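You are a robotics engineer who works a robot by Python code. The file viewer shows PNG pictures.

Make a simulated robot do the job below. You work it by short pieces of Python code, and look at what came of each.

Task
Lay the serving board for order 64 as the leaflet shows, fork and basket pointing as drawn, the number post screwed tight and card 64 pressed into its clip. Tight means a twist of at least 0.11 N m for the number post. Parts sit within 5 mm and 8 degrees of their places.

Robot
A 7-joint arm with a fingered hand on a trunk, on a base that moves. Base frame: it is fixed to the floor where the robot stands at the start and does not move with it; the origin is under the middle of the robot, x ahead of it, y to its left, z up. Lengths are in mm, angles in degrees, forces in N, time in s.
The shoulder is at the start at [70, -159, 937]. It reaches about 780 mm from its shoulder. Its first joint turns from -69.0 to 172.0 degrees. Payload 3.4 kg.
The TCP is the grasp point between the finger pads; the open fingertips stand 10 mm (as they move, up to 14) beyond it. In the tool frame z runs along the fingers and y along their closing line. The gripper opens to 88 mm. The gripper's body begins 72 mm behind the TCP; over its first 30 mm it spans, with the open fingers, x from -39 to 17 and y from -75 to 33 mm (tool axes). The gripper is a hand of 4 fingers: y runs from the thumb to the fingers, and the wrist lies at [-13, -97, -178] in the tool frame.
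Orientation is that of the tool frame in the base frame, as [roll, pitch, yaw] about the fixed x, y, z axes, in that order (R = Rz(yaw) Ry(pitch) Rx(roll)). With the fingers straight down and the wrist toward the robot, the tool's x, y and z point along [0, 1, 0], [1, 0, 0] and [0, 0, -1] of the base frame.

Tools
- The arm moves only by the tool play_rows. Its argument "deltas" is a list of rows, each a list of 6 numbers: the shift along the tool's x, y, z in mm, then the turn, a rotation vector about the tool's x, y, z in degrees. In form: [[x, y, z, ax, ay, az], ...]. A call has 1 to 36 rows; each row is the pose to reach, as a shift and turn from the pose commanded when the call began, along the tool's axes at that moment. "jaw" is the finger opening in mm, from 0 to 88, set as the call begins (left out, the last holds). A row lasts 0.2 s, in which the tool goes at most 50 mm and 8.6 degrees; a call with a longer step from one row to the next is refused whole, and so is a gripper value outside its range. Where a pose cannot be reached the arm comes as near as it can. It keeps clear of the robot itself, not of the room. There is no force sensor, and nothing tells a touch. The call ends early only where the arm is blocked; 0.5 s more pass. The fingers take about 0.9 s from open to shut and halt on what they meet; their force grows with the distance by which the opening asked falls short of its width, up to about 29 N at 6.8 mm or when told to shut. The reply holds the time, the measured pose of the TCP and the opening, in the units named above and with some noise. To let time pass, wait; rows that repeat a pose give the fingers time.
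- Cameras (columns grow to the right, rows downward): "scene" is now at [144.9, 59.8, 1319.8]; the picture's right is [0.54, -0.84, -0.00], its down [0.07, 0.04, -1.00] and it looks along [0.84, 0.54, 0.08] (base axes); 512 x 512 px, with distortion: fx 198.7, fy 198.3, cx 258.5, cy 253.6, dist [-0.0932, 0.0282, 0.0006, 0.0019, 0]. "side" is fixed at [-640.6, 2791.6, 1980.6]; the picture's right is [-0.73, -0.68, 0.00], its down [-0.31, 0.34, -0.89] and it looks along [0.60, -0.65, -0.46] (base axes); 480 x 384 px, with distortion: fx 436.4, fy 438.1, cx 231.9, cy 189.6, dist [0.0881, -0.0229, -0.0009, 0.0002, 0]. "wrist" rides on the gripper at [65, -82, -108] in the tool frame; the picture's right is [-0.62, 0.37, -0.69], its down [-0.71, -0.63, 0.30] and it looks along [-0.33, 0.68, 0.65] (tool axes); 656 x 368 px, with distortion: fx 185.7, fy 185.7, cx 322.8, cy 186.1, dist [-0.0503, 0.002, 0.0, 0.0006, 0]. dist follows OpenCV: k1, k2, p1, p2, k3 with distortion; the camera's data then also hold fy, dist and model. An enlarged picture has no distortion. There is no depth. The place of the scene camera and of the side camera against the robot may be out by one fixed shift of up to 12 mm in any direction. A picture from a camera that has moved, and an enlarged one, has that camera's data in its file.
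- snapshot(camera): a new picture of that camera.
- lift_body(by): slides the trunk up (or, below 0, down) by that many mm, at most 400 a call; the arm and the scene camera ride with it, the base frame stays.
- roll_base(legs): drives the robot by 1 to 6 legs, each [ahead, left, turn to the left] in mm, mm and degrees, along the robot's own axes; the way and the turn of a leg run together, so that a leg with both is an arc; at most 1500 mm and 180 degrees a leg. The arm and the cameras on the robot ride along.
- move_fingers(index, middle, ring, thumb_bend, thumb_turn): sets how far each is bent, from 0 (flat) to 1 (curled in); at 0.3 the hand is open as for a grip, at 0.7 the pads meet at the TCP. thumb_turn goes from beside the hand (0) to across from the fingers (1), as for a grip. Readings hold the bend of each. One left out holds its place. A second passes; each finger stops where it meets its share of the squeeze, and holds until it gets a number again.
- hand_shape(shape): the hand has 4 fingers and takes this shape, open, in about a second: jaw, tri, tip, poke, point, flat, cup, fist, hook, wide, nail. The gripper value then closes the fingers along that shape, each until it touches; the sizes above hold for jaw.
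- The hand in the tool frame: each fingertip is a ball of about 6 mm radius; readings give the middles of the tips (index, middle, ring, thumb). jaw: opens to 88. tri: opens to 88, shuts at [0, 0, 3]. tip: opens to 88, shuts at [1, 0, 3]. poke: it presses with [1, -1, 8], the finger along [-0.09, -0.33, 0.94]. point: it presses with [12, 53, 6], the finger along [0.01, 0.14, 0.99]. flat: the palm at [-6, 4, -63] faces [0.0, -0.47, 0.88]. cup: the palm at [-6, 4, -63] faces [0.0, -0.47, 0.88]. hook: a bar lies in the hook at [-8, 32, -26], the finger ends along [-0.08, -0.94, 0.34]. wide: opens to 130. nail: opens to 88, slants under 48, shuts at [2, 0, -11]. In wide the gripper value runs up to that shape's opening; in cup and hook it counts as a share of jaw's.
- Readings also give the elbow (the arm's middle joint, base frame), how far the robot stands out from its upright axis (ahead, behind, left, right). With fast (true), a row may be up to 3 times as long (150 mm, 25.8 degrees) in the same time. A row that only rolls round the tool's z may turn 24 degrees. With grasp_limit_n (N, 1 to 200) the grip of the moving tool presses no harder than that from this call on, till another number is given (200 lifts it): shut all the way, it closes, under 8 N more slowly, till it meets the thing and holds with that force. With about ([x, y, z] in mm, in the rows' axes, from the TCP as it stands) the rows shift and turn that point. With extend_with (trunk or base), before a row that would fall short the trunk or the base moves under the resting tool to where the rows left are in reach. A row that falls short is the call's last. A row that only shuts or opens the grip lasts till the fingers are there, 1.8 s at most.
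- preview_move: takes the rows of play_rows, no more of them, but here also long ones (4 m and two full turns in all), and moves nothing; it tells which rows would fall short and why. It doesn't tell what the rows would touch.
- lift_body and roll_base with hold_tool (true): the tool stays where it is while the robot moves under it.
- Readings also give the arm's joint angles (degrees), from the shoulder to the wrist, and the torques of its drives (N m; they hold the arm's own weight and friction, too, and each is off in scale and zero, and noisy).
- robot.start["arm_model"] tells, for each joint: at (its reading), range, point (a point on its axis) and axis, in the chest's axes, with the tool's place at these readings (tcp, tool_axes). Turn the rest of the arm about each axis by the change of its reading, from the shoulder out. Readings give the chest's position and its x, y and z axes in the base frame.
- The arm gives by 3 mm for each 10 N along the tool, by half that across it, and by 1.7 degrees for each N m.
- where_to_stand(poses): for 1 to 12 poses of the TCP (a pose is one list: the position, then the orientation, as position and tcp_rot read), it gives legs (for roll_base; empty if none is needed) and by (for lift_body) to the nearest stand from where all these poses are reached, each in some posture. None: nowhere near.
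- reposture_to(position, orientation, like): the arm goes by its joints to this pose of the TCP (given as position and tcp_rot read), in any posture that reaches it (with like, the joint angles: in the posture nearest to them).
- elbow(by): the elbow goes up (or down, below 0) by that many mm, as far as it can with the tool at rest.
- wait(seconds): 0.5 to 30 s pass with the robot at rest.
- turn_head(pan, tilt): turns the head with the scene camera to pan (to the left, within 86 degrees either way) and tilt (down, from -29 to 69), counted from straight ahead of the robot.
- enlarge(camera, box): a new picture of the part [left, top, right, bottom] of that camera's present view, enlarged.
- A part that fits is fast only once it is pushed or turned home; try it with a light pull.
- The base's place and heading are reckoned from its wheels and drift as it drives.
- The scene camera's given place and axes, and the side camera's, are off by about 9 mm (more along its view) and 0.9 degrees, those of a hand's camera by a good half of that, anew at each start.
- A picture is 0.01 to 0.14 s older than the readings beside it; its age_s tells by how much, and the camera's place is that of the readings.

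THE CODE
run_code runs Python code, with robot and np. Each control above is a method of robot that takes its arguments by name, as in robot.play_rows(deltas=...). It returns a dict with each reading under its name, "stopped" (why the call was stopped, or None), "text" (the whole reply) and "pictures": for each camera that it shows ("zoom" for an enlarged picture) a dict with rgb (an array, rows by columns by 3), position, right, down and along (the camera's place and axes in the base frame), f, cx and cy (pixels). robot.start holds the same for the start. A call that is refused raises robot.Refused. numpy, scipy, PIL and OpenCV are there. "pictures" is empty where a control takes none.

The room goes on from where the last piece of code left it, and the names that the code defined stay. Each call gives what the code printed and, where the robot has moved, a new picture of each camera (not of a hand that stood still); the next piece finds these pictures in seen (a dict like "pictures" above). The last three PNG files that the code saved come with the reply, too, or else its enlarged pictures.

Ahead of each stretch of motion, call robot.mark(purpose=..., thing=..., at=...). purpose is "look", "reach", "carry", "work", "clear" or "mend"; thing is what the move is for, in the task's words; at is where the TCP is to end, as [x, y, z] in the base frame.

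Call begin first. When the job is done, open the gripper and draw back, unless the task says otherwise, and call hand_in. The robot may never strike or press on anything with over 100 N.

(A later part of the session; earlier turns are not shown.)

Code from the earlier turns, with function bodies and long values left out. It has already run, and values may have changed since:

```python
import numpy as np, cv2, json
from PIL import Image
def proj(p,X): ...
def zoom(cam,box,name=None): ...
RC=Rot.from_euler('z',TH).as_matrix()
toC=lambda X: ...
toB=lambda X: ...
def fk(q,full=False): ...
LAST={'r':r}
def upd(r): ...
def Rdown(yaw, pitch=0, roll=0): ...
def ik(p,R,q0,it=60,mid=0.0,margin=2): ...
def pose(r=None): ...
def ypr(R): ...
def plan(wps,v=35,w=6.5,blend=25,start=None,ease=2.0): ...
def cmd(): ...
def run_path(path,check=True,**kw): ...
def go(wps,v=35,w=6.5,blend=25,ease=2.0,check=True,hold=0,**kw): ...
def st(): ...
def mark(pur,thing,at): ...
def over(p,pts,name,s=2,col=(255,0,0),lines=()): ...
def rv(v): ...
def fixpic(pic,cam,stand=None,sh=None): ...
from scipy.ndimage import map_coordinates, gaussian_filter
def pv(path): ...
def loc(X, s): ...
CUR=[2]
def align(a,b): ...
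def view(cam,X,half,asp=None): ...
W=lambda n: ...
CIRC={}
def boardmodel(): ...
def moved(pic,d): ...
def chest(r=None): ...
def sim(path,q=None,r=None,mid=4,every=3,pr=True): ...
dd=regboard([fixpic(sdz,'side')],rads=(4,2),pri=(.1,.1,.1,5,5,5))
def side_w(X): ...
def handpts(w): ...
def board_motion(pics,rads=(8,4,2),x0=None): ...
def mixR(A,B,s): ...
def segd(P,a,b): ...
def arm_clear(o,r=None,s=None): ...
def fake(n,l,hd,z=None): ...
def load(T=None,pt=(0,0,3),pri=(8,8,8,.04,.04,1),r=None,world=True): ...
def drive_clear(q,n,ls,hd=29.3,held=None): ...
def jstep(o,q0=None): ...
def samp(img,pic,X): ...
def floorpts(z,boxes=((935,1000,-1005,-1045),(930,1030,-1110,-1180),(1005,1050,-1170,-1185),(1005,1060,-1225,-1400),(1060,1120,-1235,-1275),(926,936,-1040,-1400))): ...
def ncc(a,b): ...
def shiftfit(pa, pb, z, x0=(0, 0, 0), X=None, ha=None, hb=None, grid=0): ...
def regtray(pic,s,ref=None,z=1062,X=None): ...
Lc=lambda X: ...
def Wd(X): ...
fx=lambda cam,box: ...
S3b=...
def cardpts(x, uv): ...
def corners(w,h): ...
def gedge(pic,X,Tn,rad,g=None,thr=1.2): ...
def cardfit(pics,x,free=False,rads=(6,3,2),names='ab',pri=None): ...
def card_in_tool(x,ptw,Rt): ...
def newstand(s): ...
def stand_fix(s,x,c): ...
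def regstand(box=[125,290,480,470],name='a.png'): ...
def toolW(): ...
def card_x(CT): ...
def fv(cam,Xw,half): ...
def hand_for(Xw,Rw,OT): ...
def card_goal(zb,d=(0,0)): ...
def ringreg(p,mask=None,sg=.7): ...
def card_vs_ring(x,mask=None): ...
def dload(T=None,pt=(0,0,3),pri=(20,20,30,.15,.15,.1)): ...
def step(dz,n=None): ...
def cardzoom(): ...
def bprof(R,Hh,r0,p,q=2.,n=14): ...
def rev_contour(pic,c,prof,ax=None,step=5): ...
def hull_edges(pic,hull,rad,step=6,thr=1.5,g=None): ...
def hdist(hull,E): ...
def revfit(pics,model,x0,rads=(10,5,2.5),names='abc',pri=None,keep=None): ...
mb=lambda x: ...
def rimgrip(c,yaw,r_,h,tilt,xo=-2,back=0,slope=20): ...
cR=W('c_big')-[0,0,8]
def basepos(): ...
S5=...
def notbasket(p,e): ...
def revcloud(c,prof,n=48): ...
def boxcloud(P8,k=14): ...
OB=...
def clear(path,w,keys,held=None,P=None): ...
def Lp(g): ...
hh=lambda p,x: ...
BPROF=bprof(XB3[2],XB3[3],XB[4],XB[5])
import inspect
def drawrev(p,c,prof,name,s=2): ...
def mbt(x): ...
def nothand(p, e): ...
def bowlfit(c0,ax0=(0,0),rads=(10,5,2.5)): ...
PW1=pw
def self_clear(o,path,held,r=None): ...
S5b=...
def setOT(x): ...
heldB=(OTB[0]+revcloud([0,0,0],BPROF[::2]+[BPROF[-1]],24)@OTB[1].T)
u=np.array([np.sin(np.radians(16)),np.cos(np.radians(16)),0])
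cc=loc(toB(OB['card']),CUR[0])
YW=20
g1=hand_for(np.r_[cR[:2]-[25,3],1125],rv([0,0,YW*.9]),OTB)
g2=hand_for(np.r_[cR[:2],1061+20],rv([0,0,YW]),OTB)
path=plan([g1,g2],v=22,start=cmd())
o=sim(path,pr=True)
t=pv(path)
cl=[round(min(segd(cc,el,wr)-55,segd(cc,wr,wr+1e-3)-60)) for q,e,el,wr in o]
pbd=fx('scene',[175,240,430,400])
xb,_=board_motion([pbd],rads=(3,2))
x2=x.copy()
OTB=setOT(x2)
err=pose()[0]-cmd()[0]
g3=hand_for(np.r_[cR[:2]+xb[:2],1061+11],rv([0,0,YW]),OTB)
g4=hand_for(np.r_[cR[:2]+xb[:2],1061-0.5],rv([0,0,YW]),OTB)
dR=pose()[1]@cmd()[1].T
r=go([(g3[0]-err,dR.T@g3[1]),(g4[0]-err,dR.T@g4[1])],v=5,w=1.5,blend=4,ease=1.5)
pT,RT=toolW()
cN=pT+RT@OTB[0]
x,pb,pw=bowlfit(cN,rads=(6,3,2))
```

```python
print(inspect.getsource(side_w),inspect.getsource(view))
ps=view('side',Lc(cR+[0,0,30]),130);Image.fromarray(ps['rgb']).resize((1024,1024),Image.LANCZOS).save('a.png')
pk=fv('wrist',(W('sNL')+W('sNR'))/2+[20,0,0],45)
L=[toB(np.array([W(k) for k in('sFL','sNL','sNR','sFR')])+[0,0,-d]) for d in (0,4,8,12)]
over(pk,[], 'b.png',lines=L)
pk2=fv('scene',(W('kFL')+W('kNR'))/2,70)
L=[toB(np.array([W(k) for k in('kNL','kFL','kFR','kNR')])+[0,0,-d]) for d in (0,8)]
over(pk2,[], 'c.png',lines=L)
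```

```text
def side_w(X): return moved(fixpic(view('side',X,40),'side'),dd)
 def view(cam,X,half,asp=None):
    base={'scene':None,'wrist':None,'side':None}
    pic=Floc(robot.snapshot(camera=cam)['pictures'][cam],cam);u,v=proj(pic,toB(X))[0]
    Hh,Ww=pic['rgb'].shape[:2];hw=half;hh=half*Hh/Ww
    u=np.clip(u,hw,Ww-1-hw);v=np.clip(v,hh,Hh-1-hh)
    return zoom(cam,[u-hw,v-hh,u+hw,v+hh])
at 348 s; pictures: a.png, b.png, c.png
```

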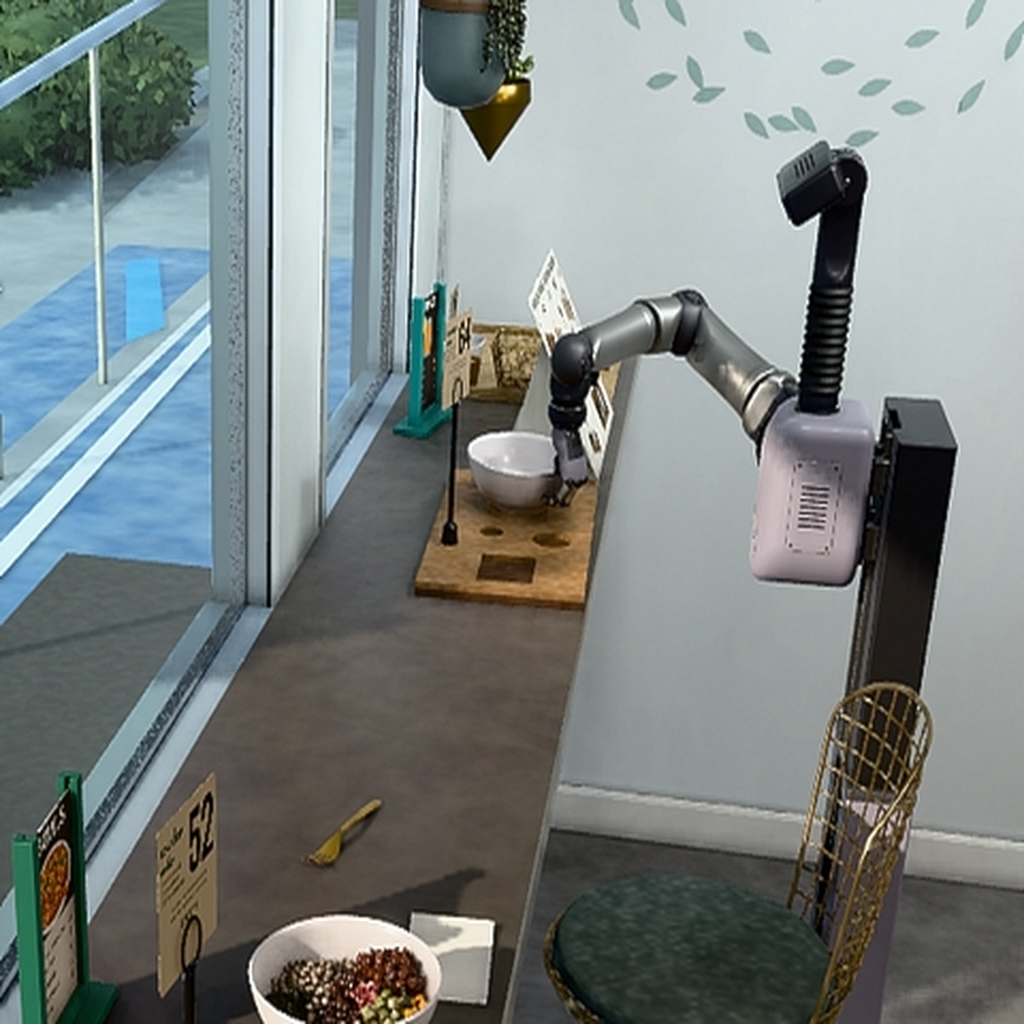

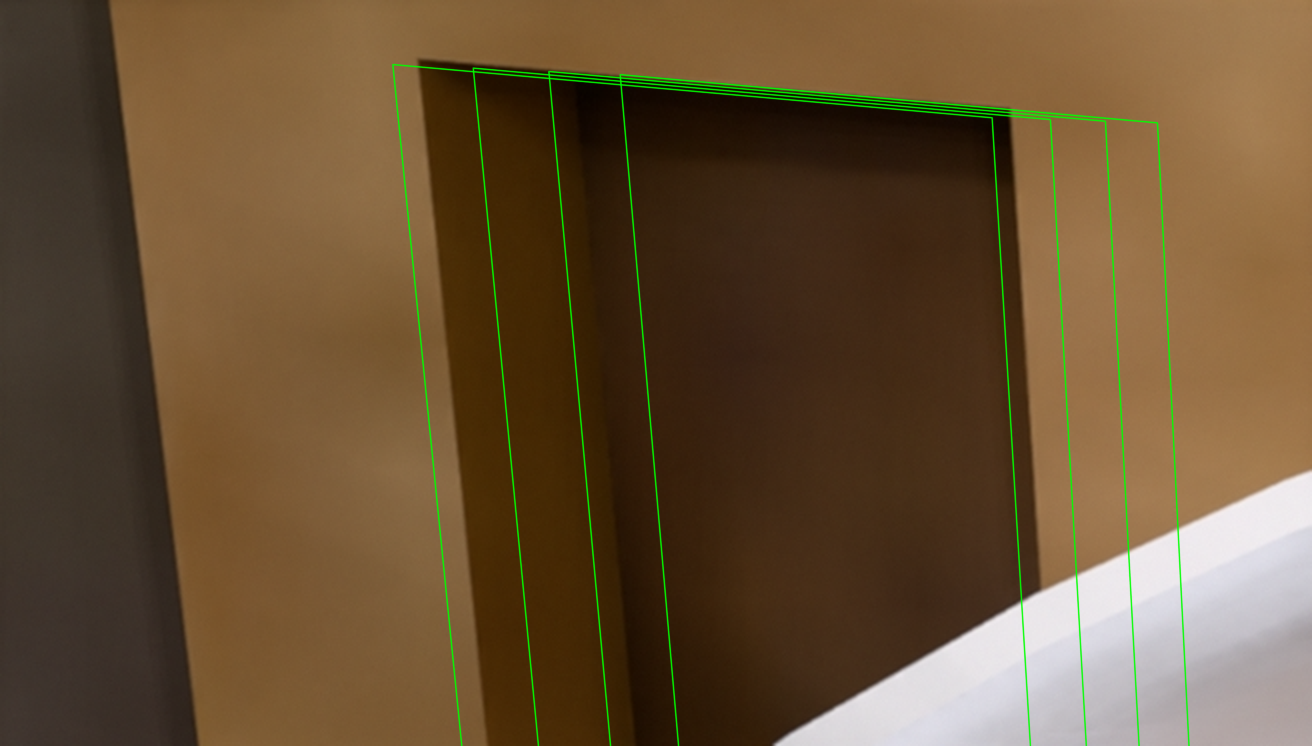

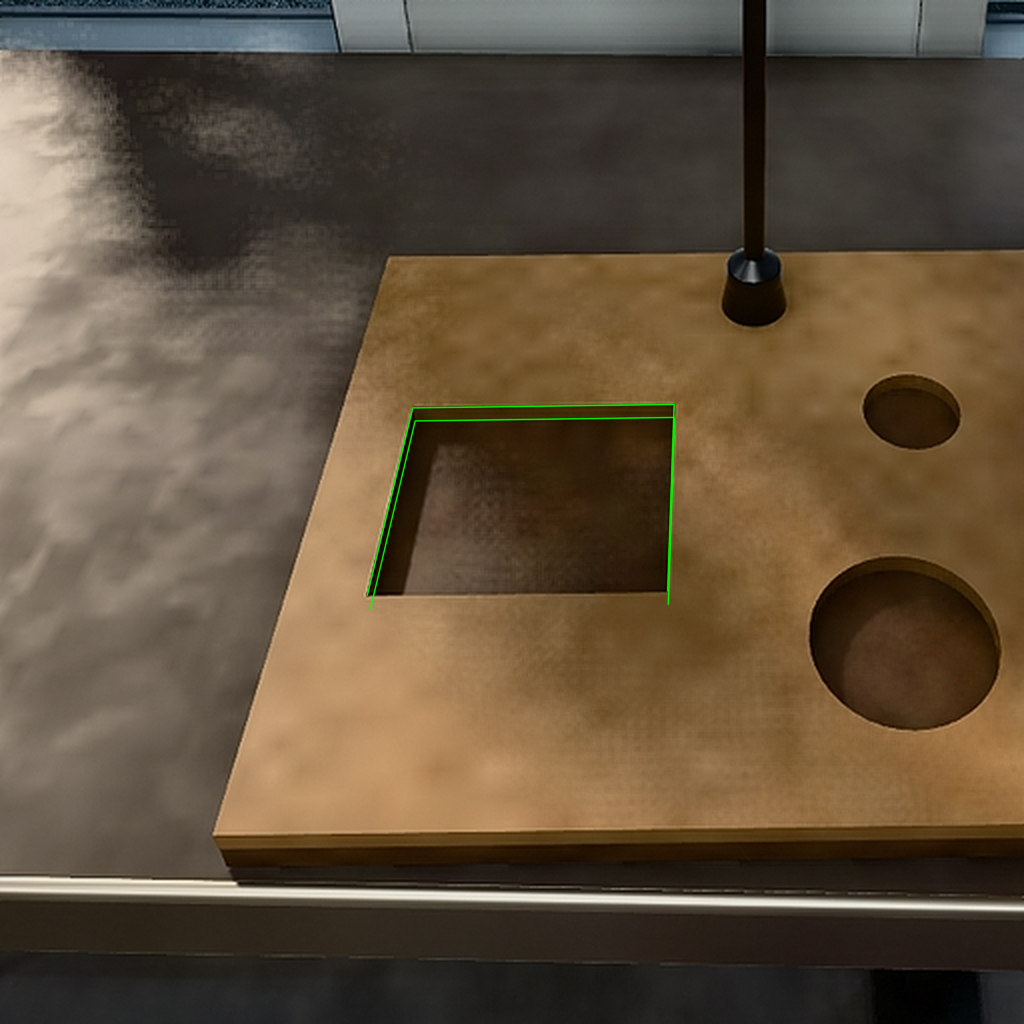

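```python
ps=view('side',Lc(cR+[0,0,30]),28);ps=moved(fixpic(ps,'side'),dd)
im=np.array(Image.fromarray(ps['rgb']).resize((ps['rgb'].shape[1]*2,ps['rgb'].shape[0]*2),Image.LANCZOS));Image.fromarray(im).save('a.png')
p2=zoom('side',[222,170,292,226]);Image.fromarray(p2['rgb']).resize((960,768),Image.LANCZOS).save('b.png')
def hp(p,s1=1,s2=6):
    g=p['rgb'].astype(float).mean(2);return gaussian_filter(g,s1)-gaussian_filter(g,s2)
def zsweep(pa,pb_,n0,n1,l0,l1,zs=np.arange(1050,1068,1.)):
    N_,L_=np.meshgrid(np.arange(n0,n1,1.),np.arange(l0,l1,1.));out=[]
    ga,gb=pa['rgb'].astype(float).mean(2),pb_['rgb'].astype(float).mean(2)
    for z in zs:
        X=np.c_[N_.ravel(),L_.ravel(),np.full(N_.size,z)]
        A=samp(ga,pa,X).reshape(N_.shape);B=samp(gb,pb_,X).reshape(N_.shape)
        f=lambda A:gaussian_filter(A,1.5)-gaussian_filter(A,7)
        A,B=f(A),f(B);out.append(round(np.corrcoef(A.ravel(),B.ravel())[0,1],2))
    return dict(zip(zs.tolist(),out))
for nm,pa in [('PW1',PW1),('S5w',S5['w'])]:
    for nb,pb_ in [('S5bowl',S5['bowl']),('S5b bask',S5b['bask']),('S3b',S3b['tray'])]:
        try: print(nm,nb,zsweep(pa,pb_,985,1050,-1215,-1130))
        except Exception as e: print(nm,nb,e)
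```

```text
PW1 S5bowl {1050.0: np.float64(nan), 1051.0: np.float64(nan), 1052.0: np.float64(nan), 1053.0: np.float64(nan), 1054.0: np.float64(nan), 1055.0: np.float64(nan), 1056.0: np.float64(nan), 1057.0: np.float64(nan), 1058.0: np.float64(nan), 1059.0: np.float64(nan), 1060.0: np.float64(nan), 1061.0: np.float64(nan), 1062.0: np.float64(nan), 1063.0: np.float64(nan), 1064.0: np.float64(nan), 1065.0: np.float64(nan), 1066.0: np.float64(nan), 1067.0: np.float64(nan)}
PW1 S5b bask {1050.0: np.float64(0.05), 1051.0: np.float64(0.09), 1052.0: np.float64(0.16), 1053.0: np.float64(0.25), 1054.0: np.float64(0.37), 1055.0: np.float64(0.49), 1056.0: np.float64(0.63), 1057.0: np.float64(0.74), 1058.0: np.float64(0.84), 1059.0: np.float64(0.91), 1060.0: np.float64(0.93), 1061.0: np.float64(0.91), 1062.0: np.float64(0.85), 1063.0: np.float64(0.76), 1064.0: np.float64(0.66), 1065.0: np.float64(0.54), 1066.0: np.float64(0.43), 1067.0: np.float64(0.32)}
PW1 S3b {1050.0: np.float64(0.06), 1051.0: np.float64(0.15), 1052.0: np.float64(0.25), 1053.0: np.float64(0.38), 1054.0: np.float64(0.51), 1055.0: np.float64(0.63), 1056.0: np.float64(0.75), 1057.0: np.float64(0.84), 1058.0: np.float64(0.9), 1059.0: np.float64(0.92), 1060.0: np.float64(0.91), 1061.0: np.float64(0.86), 1062.0: np.float64(0.79), 1063.0: np.float64(0.69), 1064.0: np.float64(0.59), 1065.0: np.float64(0.48), 1066.0: np.float64(0.37), 1067.0: np.float64(0.28)}
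S5w S5bowl {1050.0: np.float64(nan), 1051.0: np.float64(nan), 1052.0: np.float64(nan), 1053.0: np.float64(nan), 1054.0: np.float64(nan), 1055.0: np.float64(nan), 1056.0: np.float64(nan), 1057.0: np.float64(nan), 1058.0: np.float64(nan), 1059.0: np.float64(nan), 1060.0: np.float64(nan), 1061.0: np.float64(nan), 1062.0: np.float64(nan), 1063.0: np.float64(nan), 1064.0: np.float64(nan), 1065.0: np.float64(nan), 1066.0: np.float64(nan), 1067.0: np.float64(nan)}
S5w S5b bask {1050.0: np.float64(nan), 1051.0: np.float64(nan), 1052.0: np.float64(nan), 1053.0: np.float64(nan), 1054.0: np.float64(nan), 1055.0: np.float64(nan), 1056.0: np.float64(nan), 1057.0: np.float64(nan), 1058.0: np.float64(nan), 1059.0: np.float64(nan), 1060.0: np.float64(nan), 1061.0: np.float64(nan), 1062.0: np.float64(nan), 1063.0: np.float64(nan), 1064.0: np.float64(nan), 1065.0: np.float64(nan), 1066.0: np.float64(nan), 1067.0: np.float64(nan)}
S5w S3b {1050.0: np.float64(nan), 1051.0: np.float64(nan), 1052.0: np.float64(nan), 1053.0: np.float64(nan), 1054.0: np.float64(nan), 1055.0: np.float64(nan), 1056.0: np.float64(nan), 1057.0: np.float64(nan), 1058.0: np.float64(nan), 1059.0: np.float64(nan), 1060.0: np.float64(nan), 1061.0: np.float64(nan), 1062.0: np.float64(nan), 1063.0: np.float64(nan), 1064.0: np.float64(nan), 1065.0: np.float64(nan), 1066.0: np.float64(nan), 1067.0: np.float64(nan)}
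at 348 s; pictures: a.png, b.png
```

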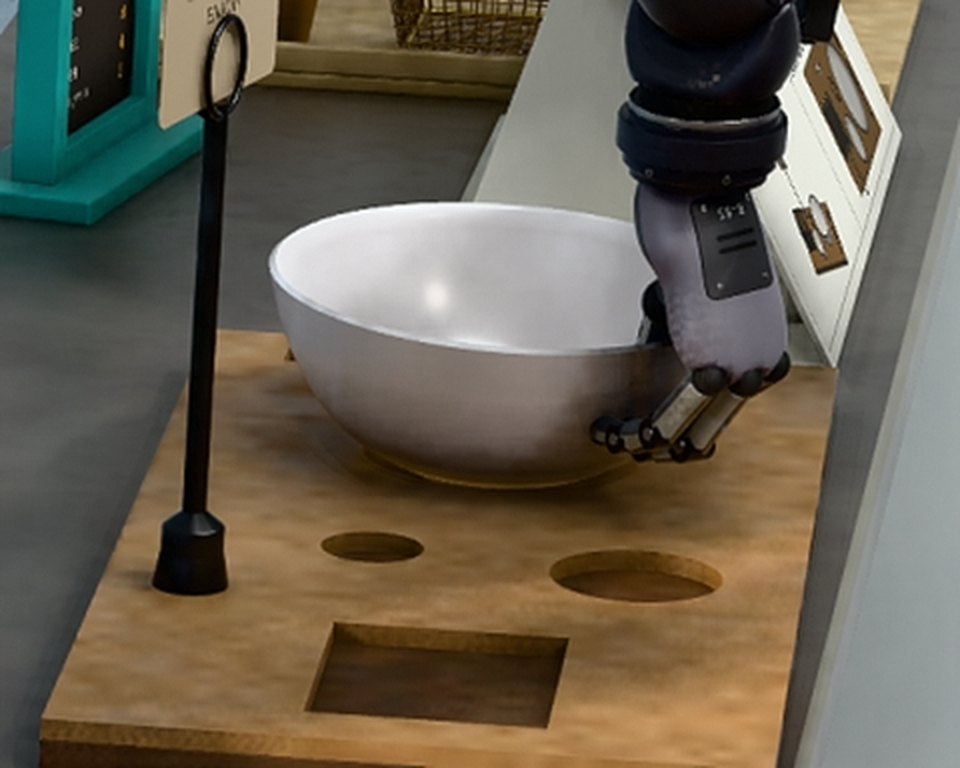

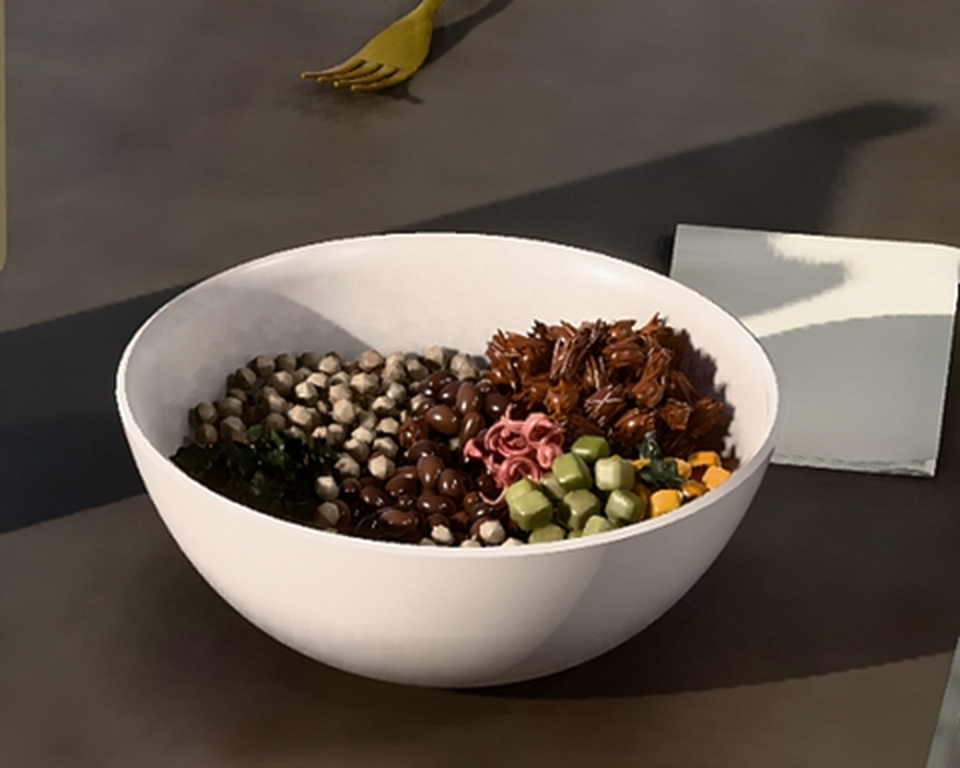

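```python
def drawrev2(p,x,name,s=2,extra=()):
    im=np.array(Image.fromarray(p['rgb']).resize((p['rgb'].shape[1]*s,p['rgb'].shape[0]*s),Image.LANCZOS));h=rev_contour(p,*x)
    cv2.polylines(im,[np.round(((h+.5)*s-.5)*16).astype(np.int32)],True,(0,255,0),1,cv2.LINE_AA,4)
    for L in extra:
        for u,v in (proj(p,toB(L))+.5)*s-.5: cv2.circle(im,(int(round(u)),int(round(v))),1,(255,0,0),-1)
    Image.fromarray(im).save(name)
def regside(ps):
    # shift the side camera so that the board's outline fits
    for rad in (8,4):
        xs,T=board_motion([ps],rads=(rad,rad/2))
        break
    return xs
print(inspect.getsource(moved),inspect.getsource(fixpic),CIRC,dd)
ps=fixpic(view('side',Lc(cR+[0,0,30]),28),'side')
for nm,p_ in (('a.png',moved(ps,dd)),):
    drawrev2(p_,mbt(x),nm,extra=[boardmodel()[0]])
```

```text
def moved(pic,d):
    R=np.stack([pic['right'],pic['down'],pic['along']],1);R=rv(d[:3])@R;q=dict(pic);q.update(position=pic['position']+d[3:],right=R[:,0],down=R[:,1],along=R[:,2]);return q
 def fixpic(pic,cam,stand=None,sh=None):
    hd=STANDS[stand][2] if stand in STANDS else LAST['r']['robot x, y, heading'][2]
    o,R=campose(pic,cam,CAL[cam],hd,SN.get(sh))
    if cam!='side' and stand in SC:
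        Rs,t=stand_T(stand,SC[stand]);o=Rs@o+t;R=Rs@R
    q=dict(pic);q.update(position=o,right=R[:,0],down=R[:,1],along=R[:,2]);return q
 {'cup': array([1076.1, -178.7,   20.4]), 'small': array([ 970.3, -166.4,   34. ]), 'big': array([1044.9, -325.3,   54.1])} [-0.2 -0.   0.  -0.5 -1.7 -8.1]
at 348 s; pictures: a.png
```

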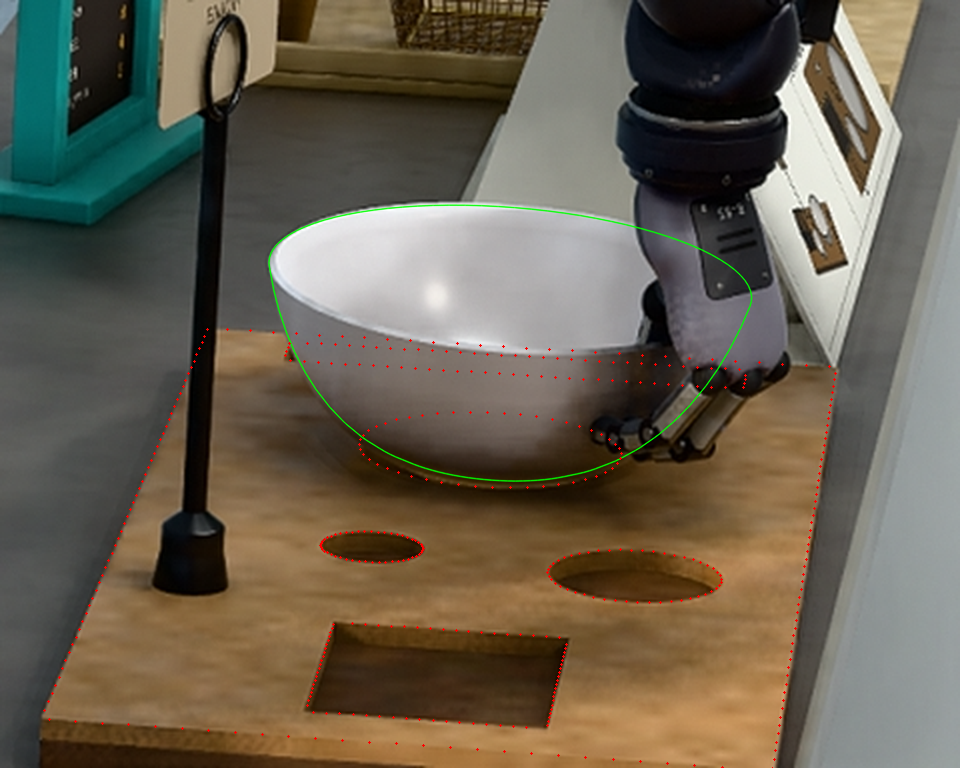

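```python
mark('clear','large bowl',pose()[0])
r=upd(robot.play_rows(deltas=[[0]*6],jaw=0,grasp_limit_n=3))
r=upd(robot.play_rows(deltas=[[0]*6],jaw=40));st()
x,pb,pw=bowlfit(cR+[0,0,3],rads=(8,4,2));print(x[:3]-cR)
ps=moved(fixpic(view('side',Lc(cR+[0,0,30]),28),'side'),dd);drawrev2(ps,mbt(x),'c.png',extra=[boardmodel()[0]])
```

```text
t 350.5 TCP [ 968.5 -245.2 1100.4] ypr [140.5  39.5   3.1] w 40.3 q [119.2, 46.7, 70.0, 107.4, -72.9, -89.1, -80.5] elbow [ 775.  -435.  1309.3] base [504.1 -95.8] 30.6 trunk 3.0
fit [1045.52, -325.29, 1066.56, -0.42, -0.21] [32, 93] med 0.08
[0.6 0.  5.6]
at 351 s; pictures: scene, wrist, side, a.png, b.png, c.png
```

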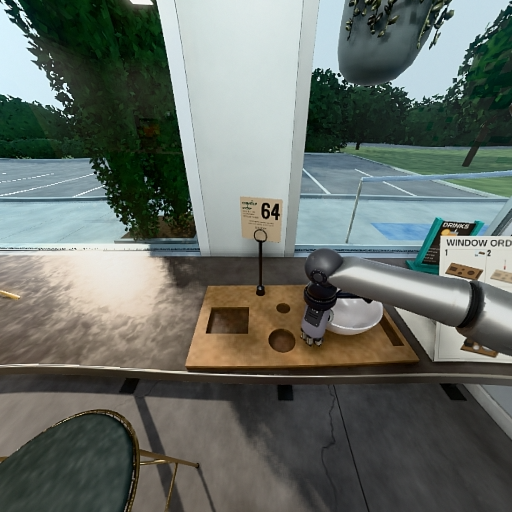

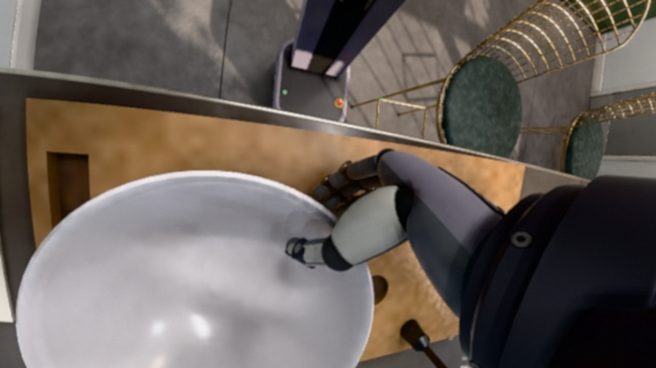

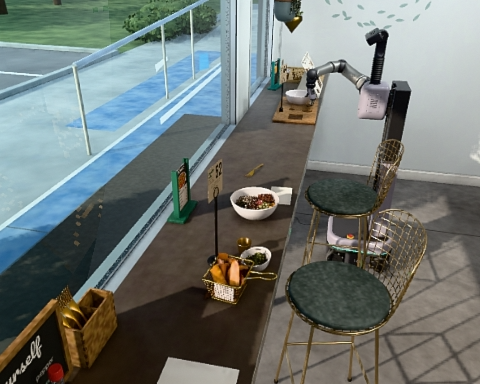

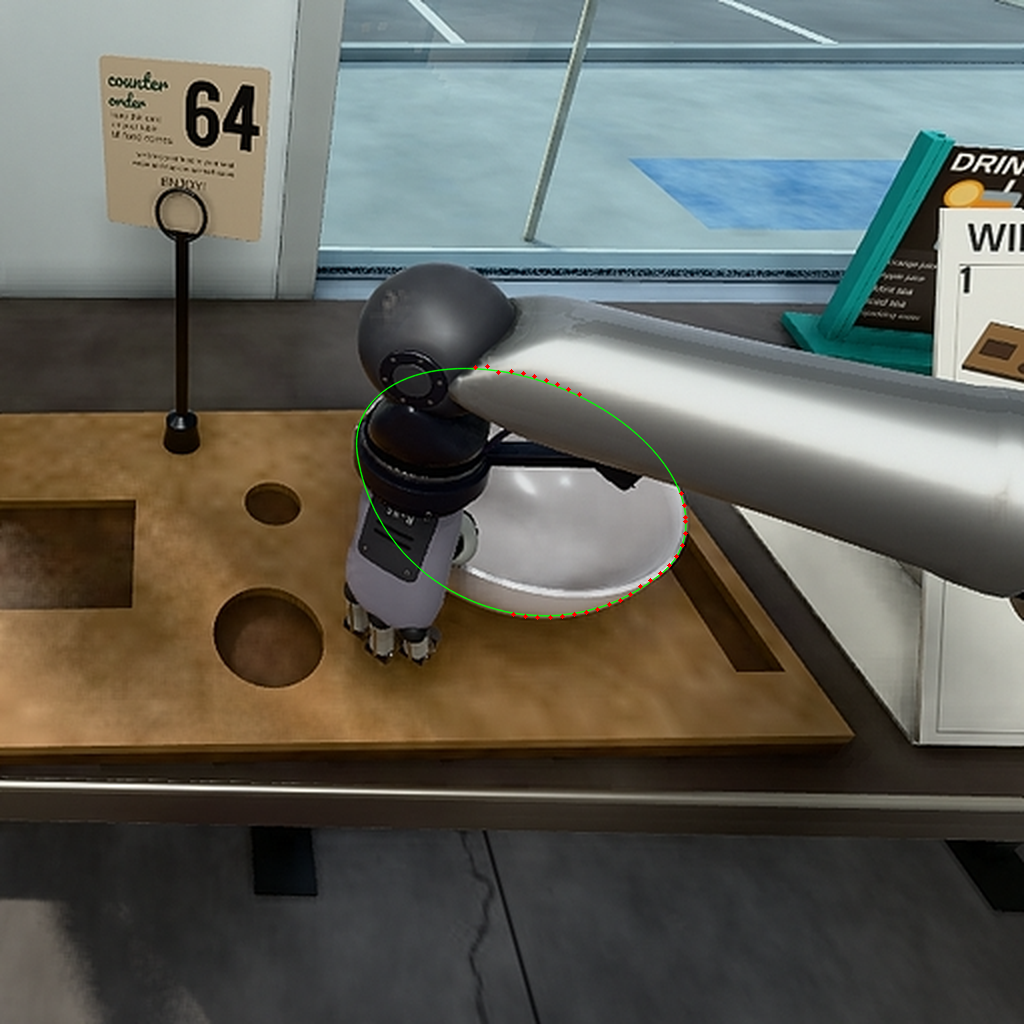

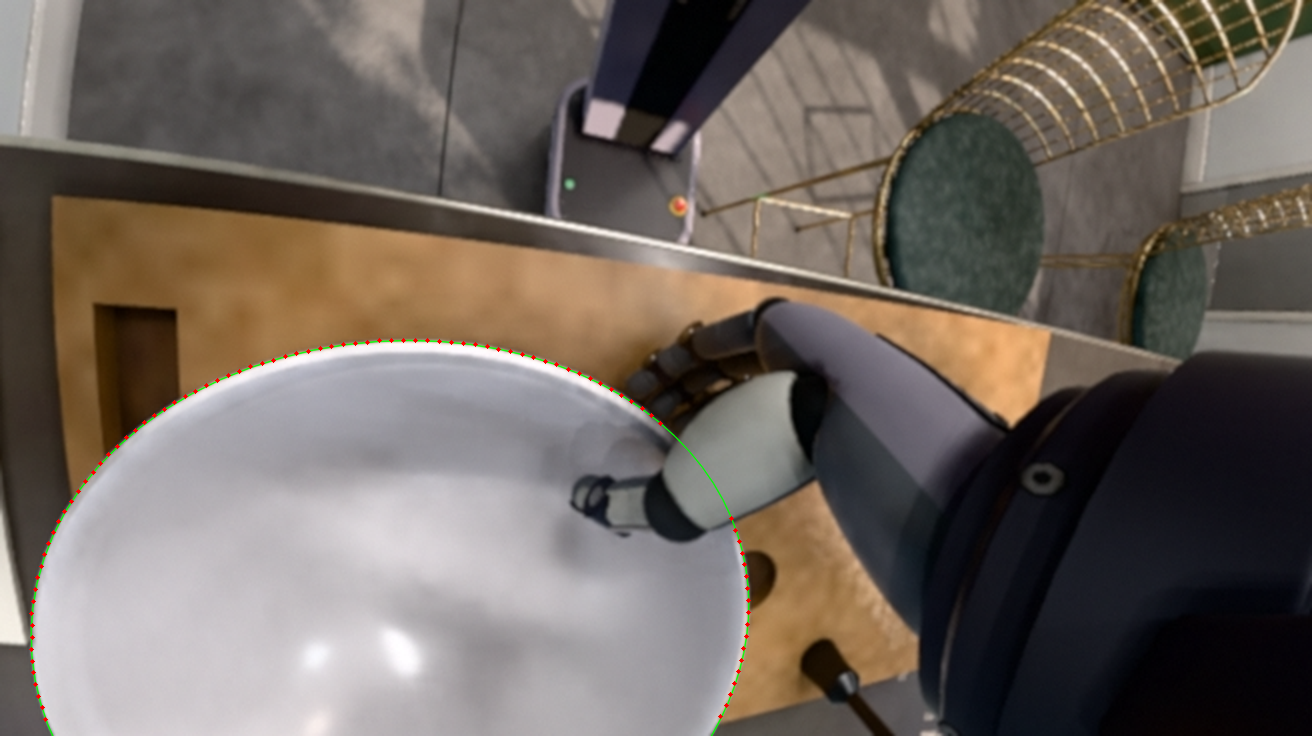

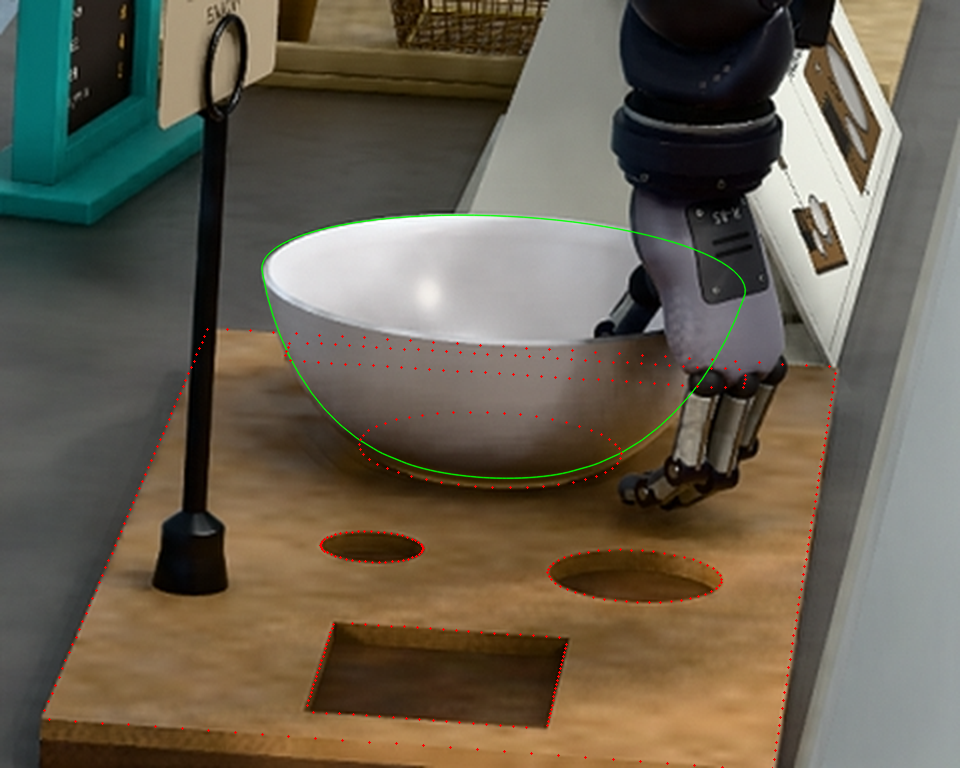

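```python
cBig=x[:3].copy();OB['big']=revcloud(cBig,BPROF,72)
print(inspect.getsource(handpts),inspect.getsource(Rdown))
p0,R0=cmd();yw=ypr(R0)[0];u=np.array([np.cos(np.radians(yw)),np.sin(np.radians(yw)),0])
b=basepos();print(b)
YC=60
trav=(np.array([b[0]+330,b[1]-135,1350]),Rdown(YC,0))
up=(p0+u*16+[0,0,62],R0)
path=plan([up,(p0+u*25+[-20,0,130],mixR(R0,trav[1],.2)),trav],v=36,w=8,start=cmd(),blend=20);o=sim(path)
print(len(path),pv(path),jstep(o));clear(path,40,['big','card'])
bw=Wd(np.r_[b[:2],0]);res=[]
for t in np.linspace(0,1,12):
    c=Lc(np.r_[bw[:2]+(np.array([648,-1040])-bw[:2])*t,0]);res.append(drive_clear(o[-1][0],c[0],[c[1]],29.7)[0].tolist())
print(res)
for k in ('cup','small','bask'): print(k,OB[k].min(0),OB[k].max(0))
t=Lc([648,-1040,0]);rr=fake(t[0],t[1],29.5)
for Y in (40,60,80):
    gp=Lp((np.array([1240,-1040,1097]),Rdown(Y,0)));s0=(trav[0]+np.r_[t[:2]-b[:2],0],trav[1])
    pp=plan([(gp[0]+[0,0,90],gp[1]),gp],start=s0);oo=sim(pp,q=o[-1][0],r=rr,pr=False);print(Y,oo[-1][0].round(),round(max(a[1] for a in oo),1),arm_clear(oo,rr));clear(pp[-4:],68,['bask','small'])
```

```text
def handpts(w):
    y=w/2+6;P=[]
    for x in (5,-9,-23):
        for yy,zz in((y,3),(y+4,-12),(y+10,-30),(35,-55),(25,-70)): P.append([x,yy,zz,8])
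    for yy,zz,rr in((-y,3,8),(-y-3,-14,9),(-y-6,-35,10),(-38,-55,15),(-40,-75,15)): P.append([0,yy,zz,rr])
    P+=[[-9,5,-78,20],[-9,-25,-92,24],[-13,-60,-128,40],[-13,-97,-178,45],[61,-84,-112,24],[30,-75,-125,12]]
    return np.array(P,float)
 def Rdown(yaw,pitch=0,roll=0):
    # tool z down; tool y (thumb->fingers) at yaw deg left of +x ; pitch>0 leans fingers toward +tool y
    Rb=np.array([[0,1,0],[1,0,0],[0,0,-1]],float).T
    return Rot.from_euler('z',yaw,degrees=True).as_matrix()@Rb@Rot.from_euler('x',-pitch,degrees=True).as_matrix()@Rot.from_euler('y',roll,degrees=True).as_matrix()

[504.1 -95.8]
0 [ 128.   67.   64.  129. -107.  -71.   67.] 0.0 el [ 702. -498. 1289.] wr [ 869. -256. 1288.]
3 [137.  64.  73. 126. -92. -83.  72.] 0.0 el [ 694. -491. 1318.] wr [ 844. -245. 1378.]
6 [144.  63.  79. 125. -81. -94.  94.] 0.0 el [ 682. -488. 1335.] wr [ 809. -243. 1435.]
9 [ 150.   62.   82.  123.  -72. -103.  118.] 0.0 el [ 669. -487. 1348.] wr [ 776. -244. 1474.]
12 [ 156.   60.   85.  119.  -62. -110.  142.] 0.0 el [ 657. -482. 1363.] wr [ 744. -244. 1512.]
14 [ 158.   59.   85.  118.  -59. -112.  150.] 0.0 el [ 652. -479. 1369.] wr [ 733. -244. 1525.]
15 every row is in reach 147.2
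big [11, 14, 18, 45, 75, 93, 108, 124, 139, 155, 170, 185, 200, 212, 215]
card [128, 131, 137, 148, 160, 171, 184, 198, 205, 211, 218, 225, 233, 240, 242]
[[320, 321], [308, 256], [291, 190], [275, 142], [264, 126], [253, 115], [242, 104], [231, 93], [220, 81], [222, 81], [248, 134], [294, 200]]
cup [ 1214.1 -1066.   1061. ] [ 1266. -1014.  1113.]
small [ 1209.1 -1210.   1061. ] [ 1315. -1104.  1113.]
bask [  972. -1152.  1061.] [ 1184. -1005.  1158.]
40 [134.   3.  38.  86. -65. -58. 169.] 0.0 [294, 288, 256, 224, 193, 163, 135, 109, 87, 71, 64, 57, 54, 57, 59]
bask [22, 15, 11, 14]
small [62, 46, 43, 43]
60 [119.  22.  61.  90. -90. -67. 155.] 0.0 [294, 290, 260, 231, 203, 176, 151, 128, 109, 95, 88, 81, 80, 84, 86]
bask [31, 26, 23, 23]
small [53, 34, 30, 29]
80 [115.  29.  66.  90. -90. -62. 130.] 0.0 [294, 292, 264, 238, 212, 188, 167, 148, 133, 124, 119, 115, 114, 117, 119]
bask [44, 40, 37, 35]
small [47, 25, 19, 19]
at 351 s; pictures: scene, wrist, side
```

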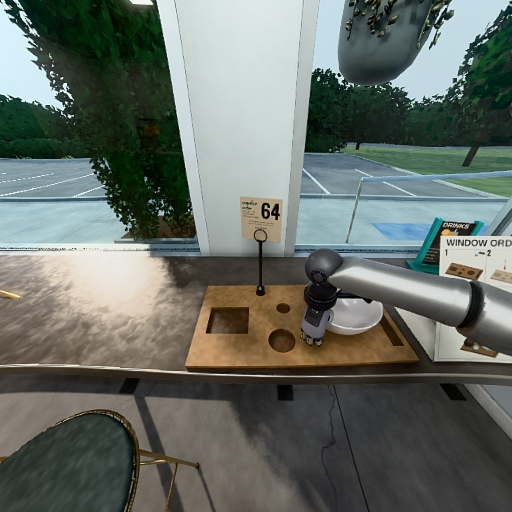

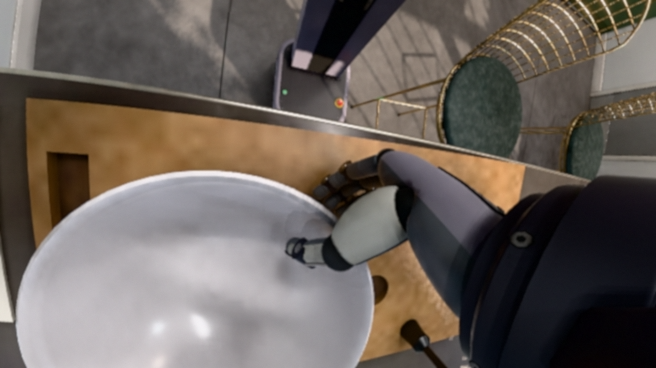

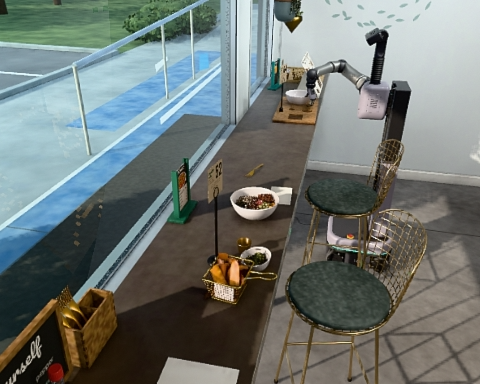

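```python
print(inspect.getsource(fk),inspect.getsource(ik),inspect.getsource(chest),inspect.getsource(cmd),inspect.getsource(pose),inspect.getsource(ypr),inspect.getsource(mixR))
print(robot.start['arm_model'])
import types
used=set()
for k,f in list(globals().items()):
    if isinstance(f,types.FunctionType) and f.__globals__ is globals():
        def names(c):
            s=set(c.co_names)
            for cc_ in c.co_consts:
                if isinstance(cc_,types.CodeType): s|=names(cc_)
            return s
        for n_ in names(f.__code__):
            if n_ in globals() and not callable(globals()[n_]) and not isinstance(globals()[n_],types.ModuleType): used.add((n_,k))
from collections import defaultdict
dd_=defaultdict(list)
for n_,k in used: dd_[n_].append(k)
print({k:v[:4] for k,v in sorted(dd_.items())})
```

```text
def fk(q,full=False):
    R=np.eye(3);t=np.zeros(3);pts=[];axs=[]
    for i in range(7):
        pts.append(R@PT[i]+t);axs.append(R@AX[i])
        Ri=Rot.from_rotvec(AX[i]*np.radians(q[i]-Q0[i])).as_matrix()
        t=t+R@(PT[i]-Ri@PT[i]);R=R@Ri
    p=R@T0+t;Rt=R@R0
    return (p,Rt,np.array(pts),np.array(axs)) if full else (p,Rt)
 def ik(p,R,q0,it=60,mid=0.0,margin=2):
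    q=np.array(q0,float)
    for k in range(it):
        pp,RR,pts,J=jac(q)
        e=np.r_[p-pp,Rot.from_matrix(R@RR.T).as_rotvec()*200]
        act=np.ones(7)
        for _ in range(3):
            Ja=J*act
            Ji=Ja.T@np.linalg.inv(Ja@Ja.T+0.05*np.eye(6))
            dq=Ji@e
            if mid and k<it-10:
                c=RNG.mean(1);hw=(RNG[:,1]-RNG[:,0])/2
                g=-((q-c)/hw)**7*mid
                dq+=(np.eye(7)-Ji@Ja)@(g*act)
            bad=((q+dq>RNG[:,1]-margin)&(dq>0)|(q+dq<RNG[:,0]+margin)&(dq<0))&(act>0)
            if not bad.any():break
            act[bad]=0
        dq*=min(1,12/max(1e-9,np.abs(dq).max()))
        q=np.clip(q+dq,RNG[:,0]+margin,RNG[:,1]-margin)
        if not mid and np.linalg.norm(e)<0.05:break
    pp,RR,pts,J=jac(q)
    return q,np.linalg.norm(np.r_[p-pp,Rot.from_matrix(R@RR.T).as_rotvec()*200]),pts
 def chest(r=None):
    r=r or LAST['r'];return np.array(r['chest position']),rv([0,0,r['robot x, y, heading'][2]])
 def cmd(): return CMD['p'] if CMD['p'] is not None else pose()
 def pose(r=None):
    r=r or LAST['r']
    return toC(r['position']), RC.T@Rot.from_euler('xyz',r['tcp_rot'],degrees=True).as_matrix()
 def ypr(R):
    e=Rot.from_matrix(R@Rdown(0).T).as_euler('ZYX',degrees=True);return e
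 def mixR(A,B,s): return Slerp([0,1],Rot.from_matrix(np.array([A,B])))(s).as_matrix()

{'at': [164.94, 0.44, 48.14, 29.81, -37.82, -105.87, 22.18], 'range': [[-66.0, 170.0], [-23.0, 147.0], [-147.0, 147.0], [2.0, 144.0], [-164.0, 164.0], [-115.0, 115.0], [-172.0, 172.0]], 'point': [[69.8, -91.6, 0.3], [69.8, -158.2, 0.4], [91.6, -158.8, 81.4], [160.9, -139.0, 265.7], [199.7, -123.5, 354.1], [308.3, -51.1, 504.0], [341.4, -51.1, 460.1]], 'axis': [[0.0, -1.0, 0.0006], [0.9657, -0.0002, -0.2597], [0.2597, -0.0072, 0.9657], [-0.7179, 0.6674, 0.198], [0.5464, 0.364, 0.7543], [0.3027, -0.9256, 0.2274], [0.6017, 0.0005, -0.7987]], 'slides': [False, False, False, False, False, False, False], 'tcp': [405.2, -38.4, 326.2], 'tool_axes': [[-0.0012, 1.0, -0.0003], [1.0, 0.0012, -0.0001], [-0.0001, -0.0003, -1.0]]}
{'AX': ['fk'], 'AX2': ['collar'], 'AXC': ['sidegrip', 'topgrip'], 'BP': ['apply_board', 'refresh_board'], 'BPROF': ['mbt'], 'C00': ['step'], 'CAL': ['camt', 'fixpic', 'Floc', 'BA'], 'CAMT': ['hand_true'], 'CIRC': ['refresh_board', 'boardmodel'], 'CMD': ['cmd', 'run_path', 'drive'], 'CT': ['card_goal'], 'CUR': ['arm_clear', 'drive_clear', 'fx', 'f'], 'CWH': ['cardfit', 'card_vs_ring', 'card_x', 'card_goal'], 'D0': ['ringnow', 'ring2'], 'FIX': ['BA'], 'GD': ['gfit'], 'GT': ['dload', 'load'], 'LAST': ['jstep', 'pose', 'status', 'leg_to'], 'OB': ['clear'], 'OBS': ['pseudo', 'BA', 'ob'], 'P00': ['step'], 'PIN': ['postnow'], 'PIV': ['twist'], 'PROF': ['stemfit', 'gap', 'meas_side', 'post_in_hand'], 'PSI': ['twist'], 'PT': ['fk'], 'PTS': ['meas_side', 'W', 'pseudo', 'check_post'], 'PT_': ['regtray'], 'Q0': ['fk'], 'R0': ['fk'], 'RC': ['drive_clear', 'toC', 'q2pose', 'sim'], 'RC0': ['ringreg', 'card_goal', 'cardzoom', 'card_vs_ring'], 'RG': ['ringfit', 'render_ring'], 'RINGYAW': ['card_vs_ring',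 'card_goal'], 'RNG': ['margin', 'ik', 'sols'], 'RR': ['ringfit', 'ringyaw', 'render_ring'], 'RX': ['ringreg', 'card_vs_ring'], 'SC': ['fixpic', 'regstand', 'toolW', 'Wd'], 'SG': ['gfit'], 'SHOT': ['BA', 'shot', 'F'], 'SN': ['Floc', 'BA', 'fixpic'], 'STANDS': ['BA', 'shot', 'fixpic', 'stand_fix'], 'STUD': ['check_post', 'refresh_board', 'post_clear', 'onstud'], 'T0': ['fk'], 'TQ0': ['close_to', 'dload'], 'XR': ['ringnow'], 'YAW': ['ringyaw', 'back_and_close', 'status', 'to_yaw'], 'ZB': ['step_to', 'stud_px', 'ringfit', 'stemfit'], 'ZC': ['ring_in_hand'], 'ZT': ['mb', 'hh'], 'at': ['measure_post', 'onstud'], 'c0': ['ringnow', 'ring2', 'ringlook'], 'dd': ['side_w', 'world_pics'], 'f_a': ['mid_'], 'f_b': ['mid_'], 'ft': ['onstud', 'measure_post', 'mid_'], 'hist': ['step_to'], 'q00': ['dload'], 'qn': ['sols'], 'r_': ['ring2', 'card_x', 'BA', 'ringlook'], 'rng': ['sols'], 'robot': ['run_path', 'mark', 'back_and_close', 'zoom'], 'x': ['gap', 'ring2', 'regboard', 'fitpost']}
at 351 s; pictures: none, as the robot has not moved
```

```python
R0=np.array(robot.start['arm_model']['tool_axes']).T
c_,Rh_=chest();p_,R_=fk(np.array(LAST['r']['joint angles']));print(toC(c_+Rh_@p_),ypr(RC.T@Rh_@R_),pose()[0],ypr(pose()[1]))
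pa,Ra=cmd()
YC=65
trav=(np.array([b[0]+330,b[1]-135,1350]),Rdown(YC,0))
up=(pa+u*18+[0,0,62],Ra)
path=plan([up,(pa+u*25+[-20,0,130],mixR(Ra,trav[1],.2)),trav],v=36,w=8,start=cmd(),blend=20);o=sim(path)
print(len(path),pv(path),jstep(o));clear(path,40,['big','card'])
res=[]
for t in np.linspace(0,1,12):
    c=Lc(np.r_[bw[:2]+(np.array([648,-1040])-bw[:2])*t,0]);res.append(drive_clear(o[-1][0],c[0],[c[1]],29.7)[0].tolist())
print(res)
t=Lc([648,-1040,0]);rr=fake(t[0],t[1],29.5)
for Y in (50,65,80):
    gp=Lp((np.array([1240,-1040,1097]),Rdown(Y,0)));s0=(trav[0]+np.r_[t[:2]-b[:2],0],trav[1])
    pp=plan([(gp[0]+[0,0,90],gp[1]),gp],start=s0);oo=sim(pp,q=o[-1][0],r=rr,pr=False);print(Y,oo[-1][0].round(),round(max(a[1] for a in oo),1),arm_clear(oo,rr));clear(pp[-4:],68,['bask','small'])
```

```text
[ 967.7 -242.3 1102. ] [140.8  39.6   3.3] [ 968.5 -245.2 1100.4] [140.5  39.5   3.1]
0 [121.  47.  70. 108. -72. -90. -81.] 0.0 el [ 772. -436. 1314.] wr [ 950. -202. 1308.]
3 [131.  46.  74. 103. -59. -97. -74.] 0.0 el [ 754. -431. 1349.] wr [ 932. -203. 1398.]
6 [138.  50.  75. 101. -48. -97. -57.] 0.0 el [ 726. -447. 1361.] wr [ 909. -240. 1460.]
9 [144.  57.  77. 102. -43. -94. -38.] 0.0 el [ 696. -470. 1355.] wr [ 872. -280. 1493.]
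12 [149.  63.  81. 105. -41. -91. -16.] 0.0 el [ 668. -490. 1343.] wr [ 823. -315. 1520.]
14 [150.  66.  84. 106. -41. -90.  -7.] 0.0 el [ 662. -495. 1336.] wr [ 805. -324. 1528.]
15 every row is in reach 7.7
big [10, 15, 18, 43, 73, 92, 108, 123, 139, 155, 170, 186, 201, 212, 216]
card [128, 132, 137, 147, 159, 170, 182, 196, 206, 213, 219, 227, 235, 241, 243]
[[294, 318], [280, 255], [264, 193], [254, 144], [244, 128], [233, 116], [223, 105], [214, 94], [220, 83], [222, 81], [248, 133], [294, 200]]
50 [111.  30.  69.  80. -67. -47.  -5.] 0.0 [294, 294, 294, 277, 254, 233, 214, 198, 185, 175, 170, 165, 164, 166, 167]
bask [26, 19, 17, 18]
small [57, 40, 36, 36]
65 [107.  29.  74.  72. -56. -54. -30.] 0.0 [294, 294, 294, 278, 256, 237, 221, 207, 198, 192, 190, 187, 186, 188, 189]
bask [34, 29, 27, 26]
small [51, 31, 26, 26]
80 [103.  25.  77.  62. -48. -64. -50.] 0.0 [294, 294, 294, 279, 258, 241, 226, 215, 209, 206, 202, 199, 200, 203, 204]
bask [44, 40, 37, 35]
small [47, 25, 19, 19]
at 351 s; pictures: scene, wrist, side
```

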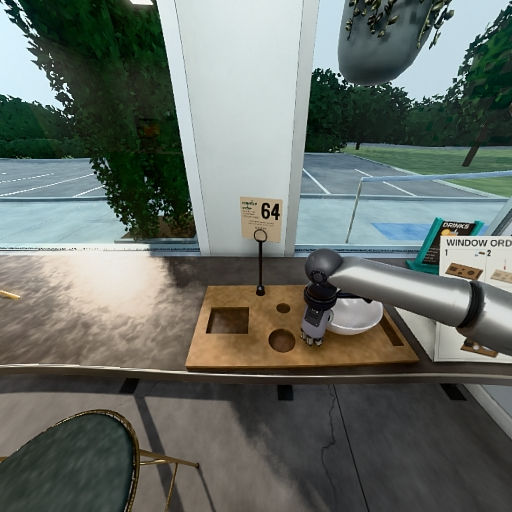

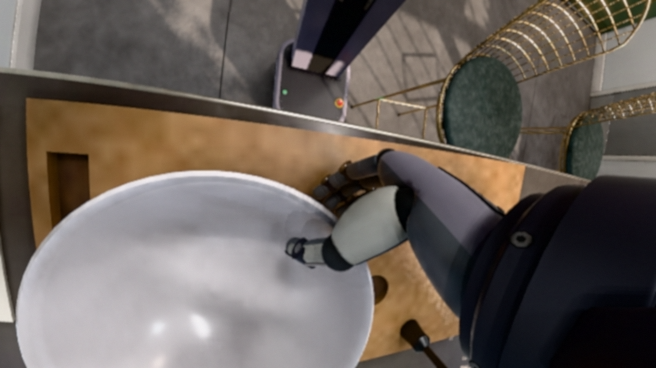

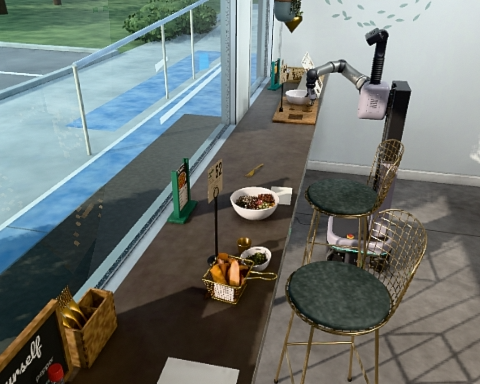

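```python
mark('clear','large bowl',trav[0])
r=run_path(path,grasp_limit_n=200);st()
pb=fv('scene',cR+[0,0,40],70);ps=moved(fixpic(view('side',Lc(cR+[0,0,30]),28),'side'),dd)
x=revfit([pb,ps],mbt,np.r_[cBig,0,0],rads=(5,3),pri=[15,15,15,6,6],keep=nothand);print(x[:3]-cR)
```

```text
t 354.8 TCP [ 835.  -230.3 1349.3] ypr [65.  0.  0.] w 40.2 q [151.7, 64.8, 81.5, 105.6, -40.6, -89.6, -8.2] elbow [ 660.  -494.9 1337.8] base [504.1 -95.8] 30.6 trunk 3.0
fit [1044.45, -326.79, 1065.74, -0.2, 0.59] [99, 57] med 0.18
[-0.5 -1.5  4.8]
at 355 s; pictures: scene, wrist, side, a.png, b.png
```

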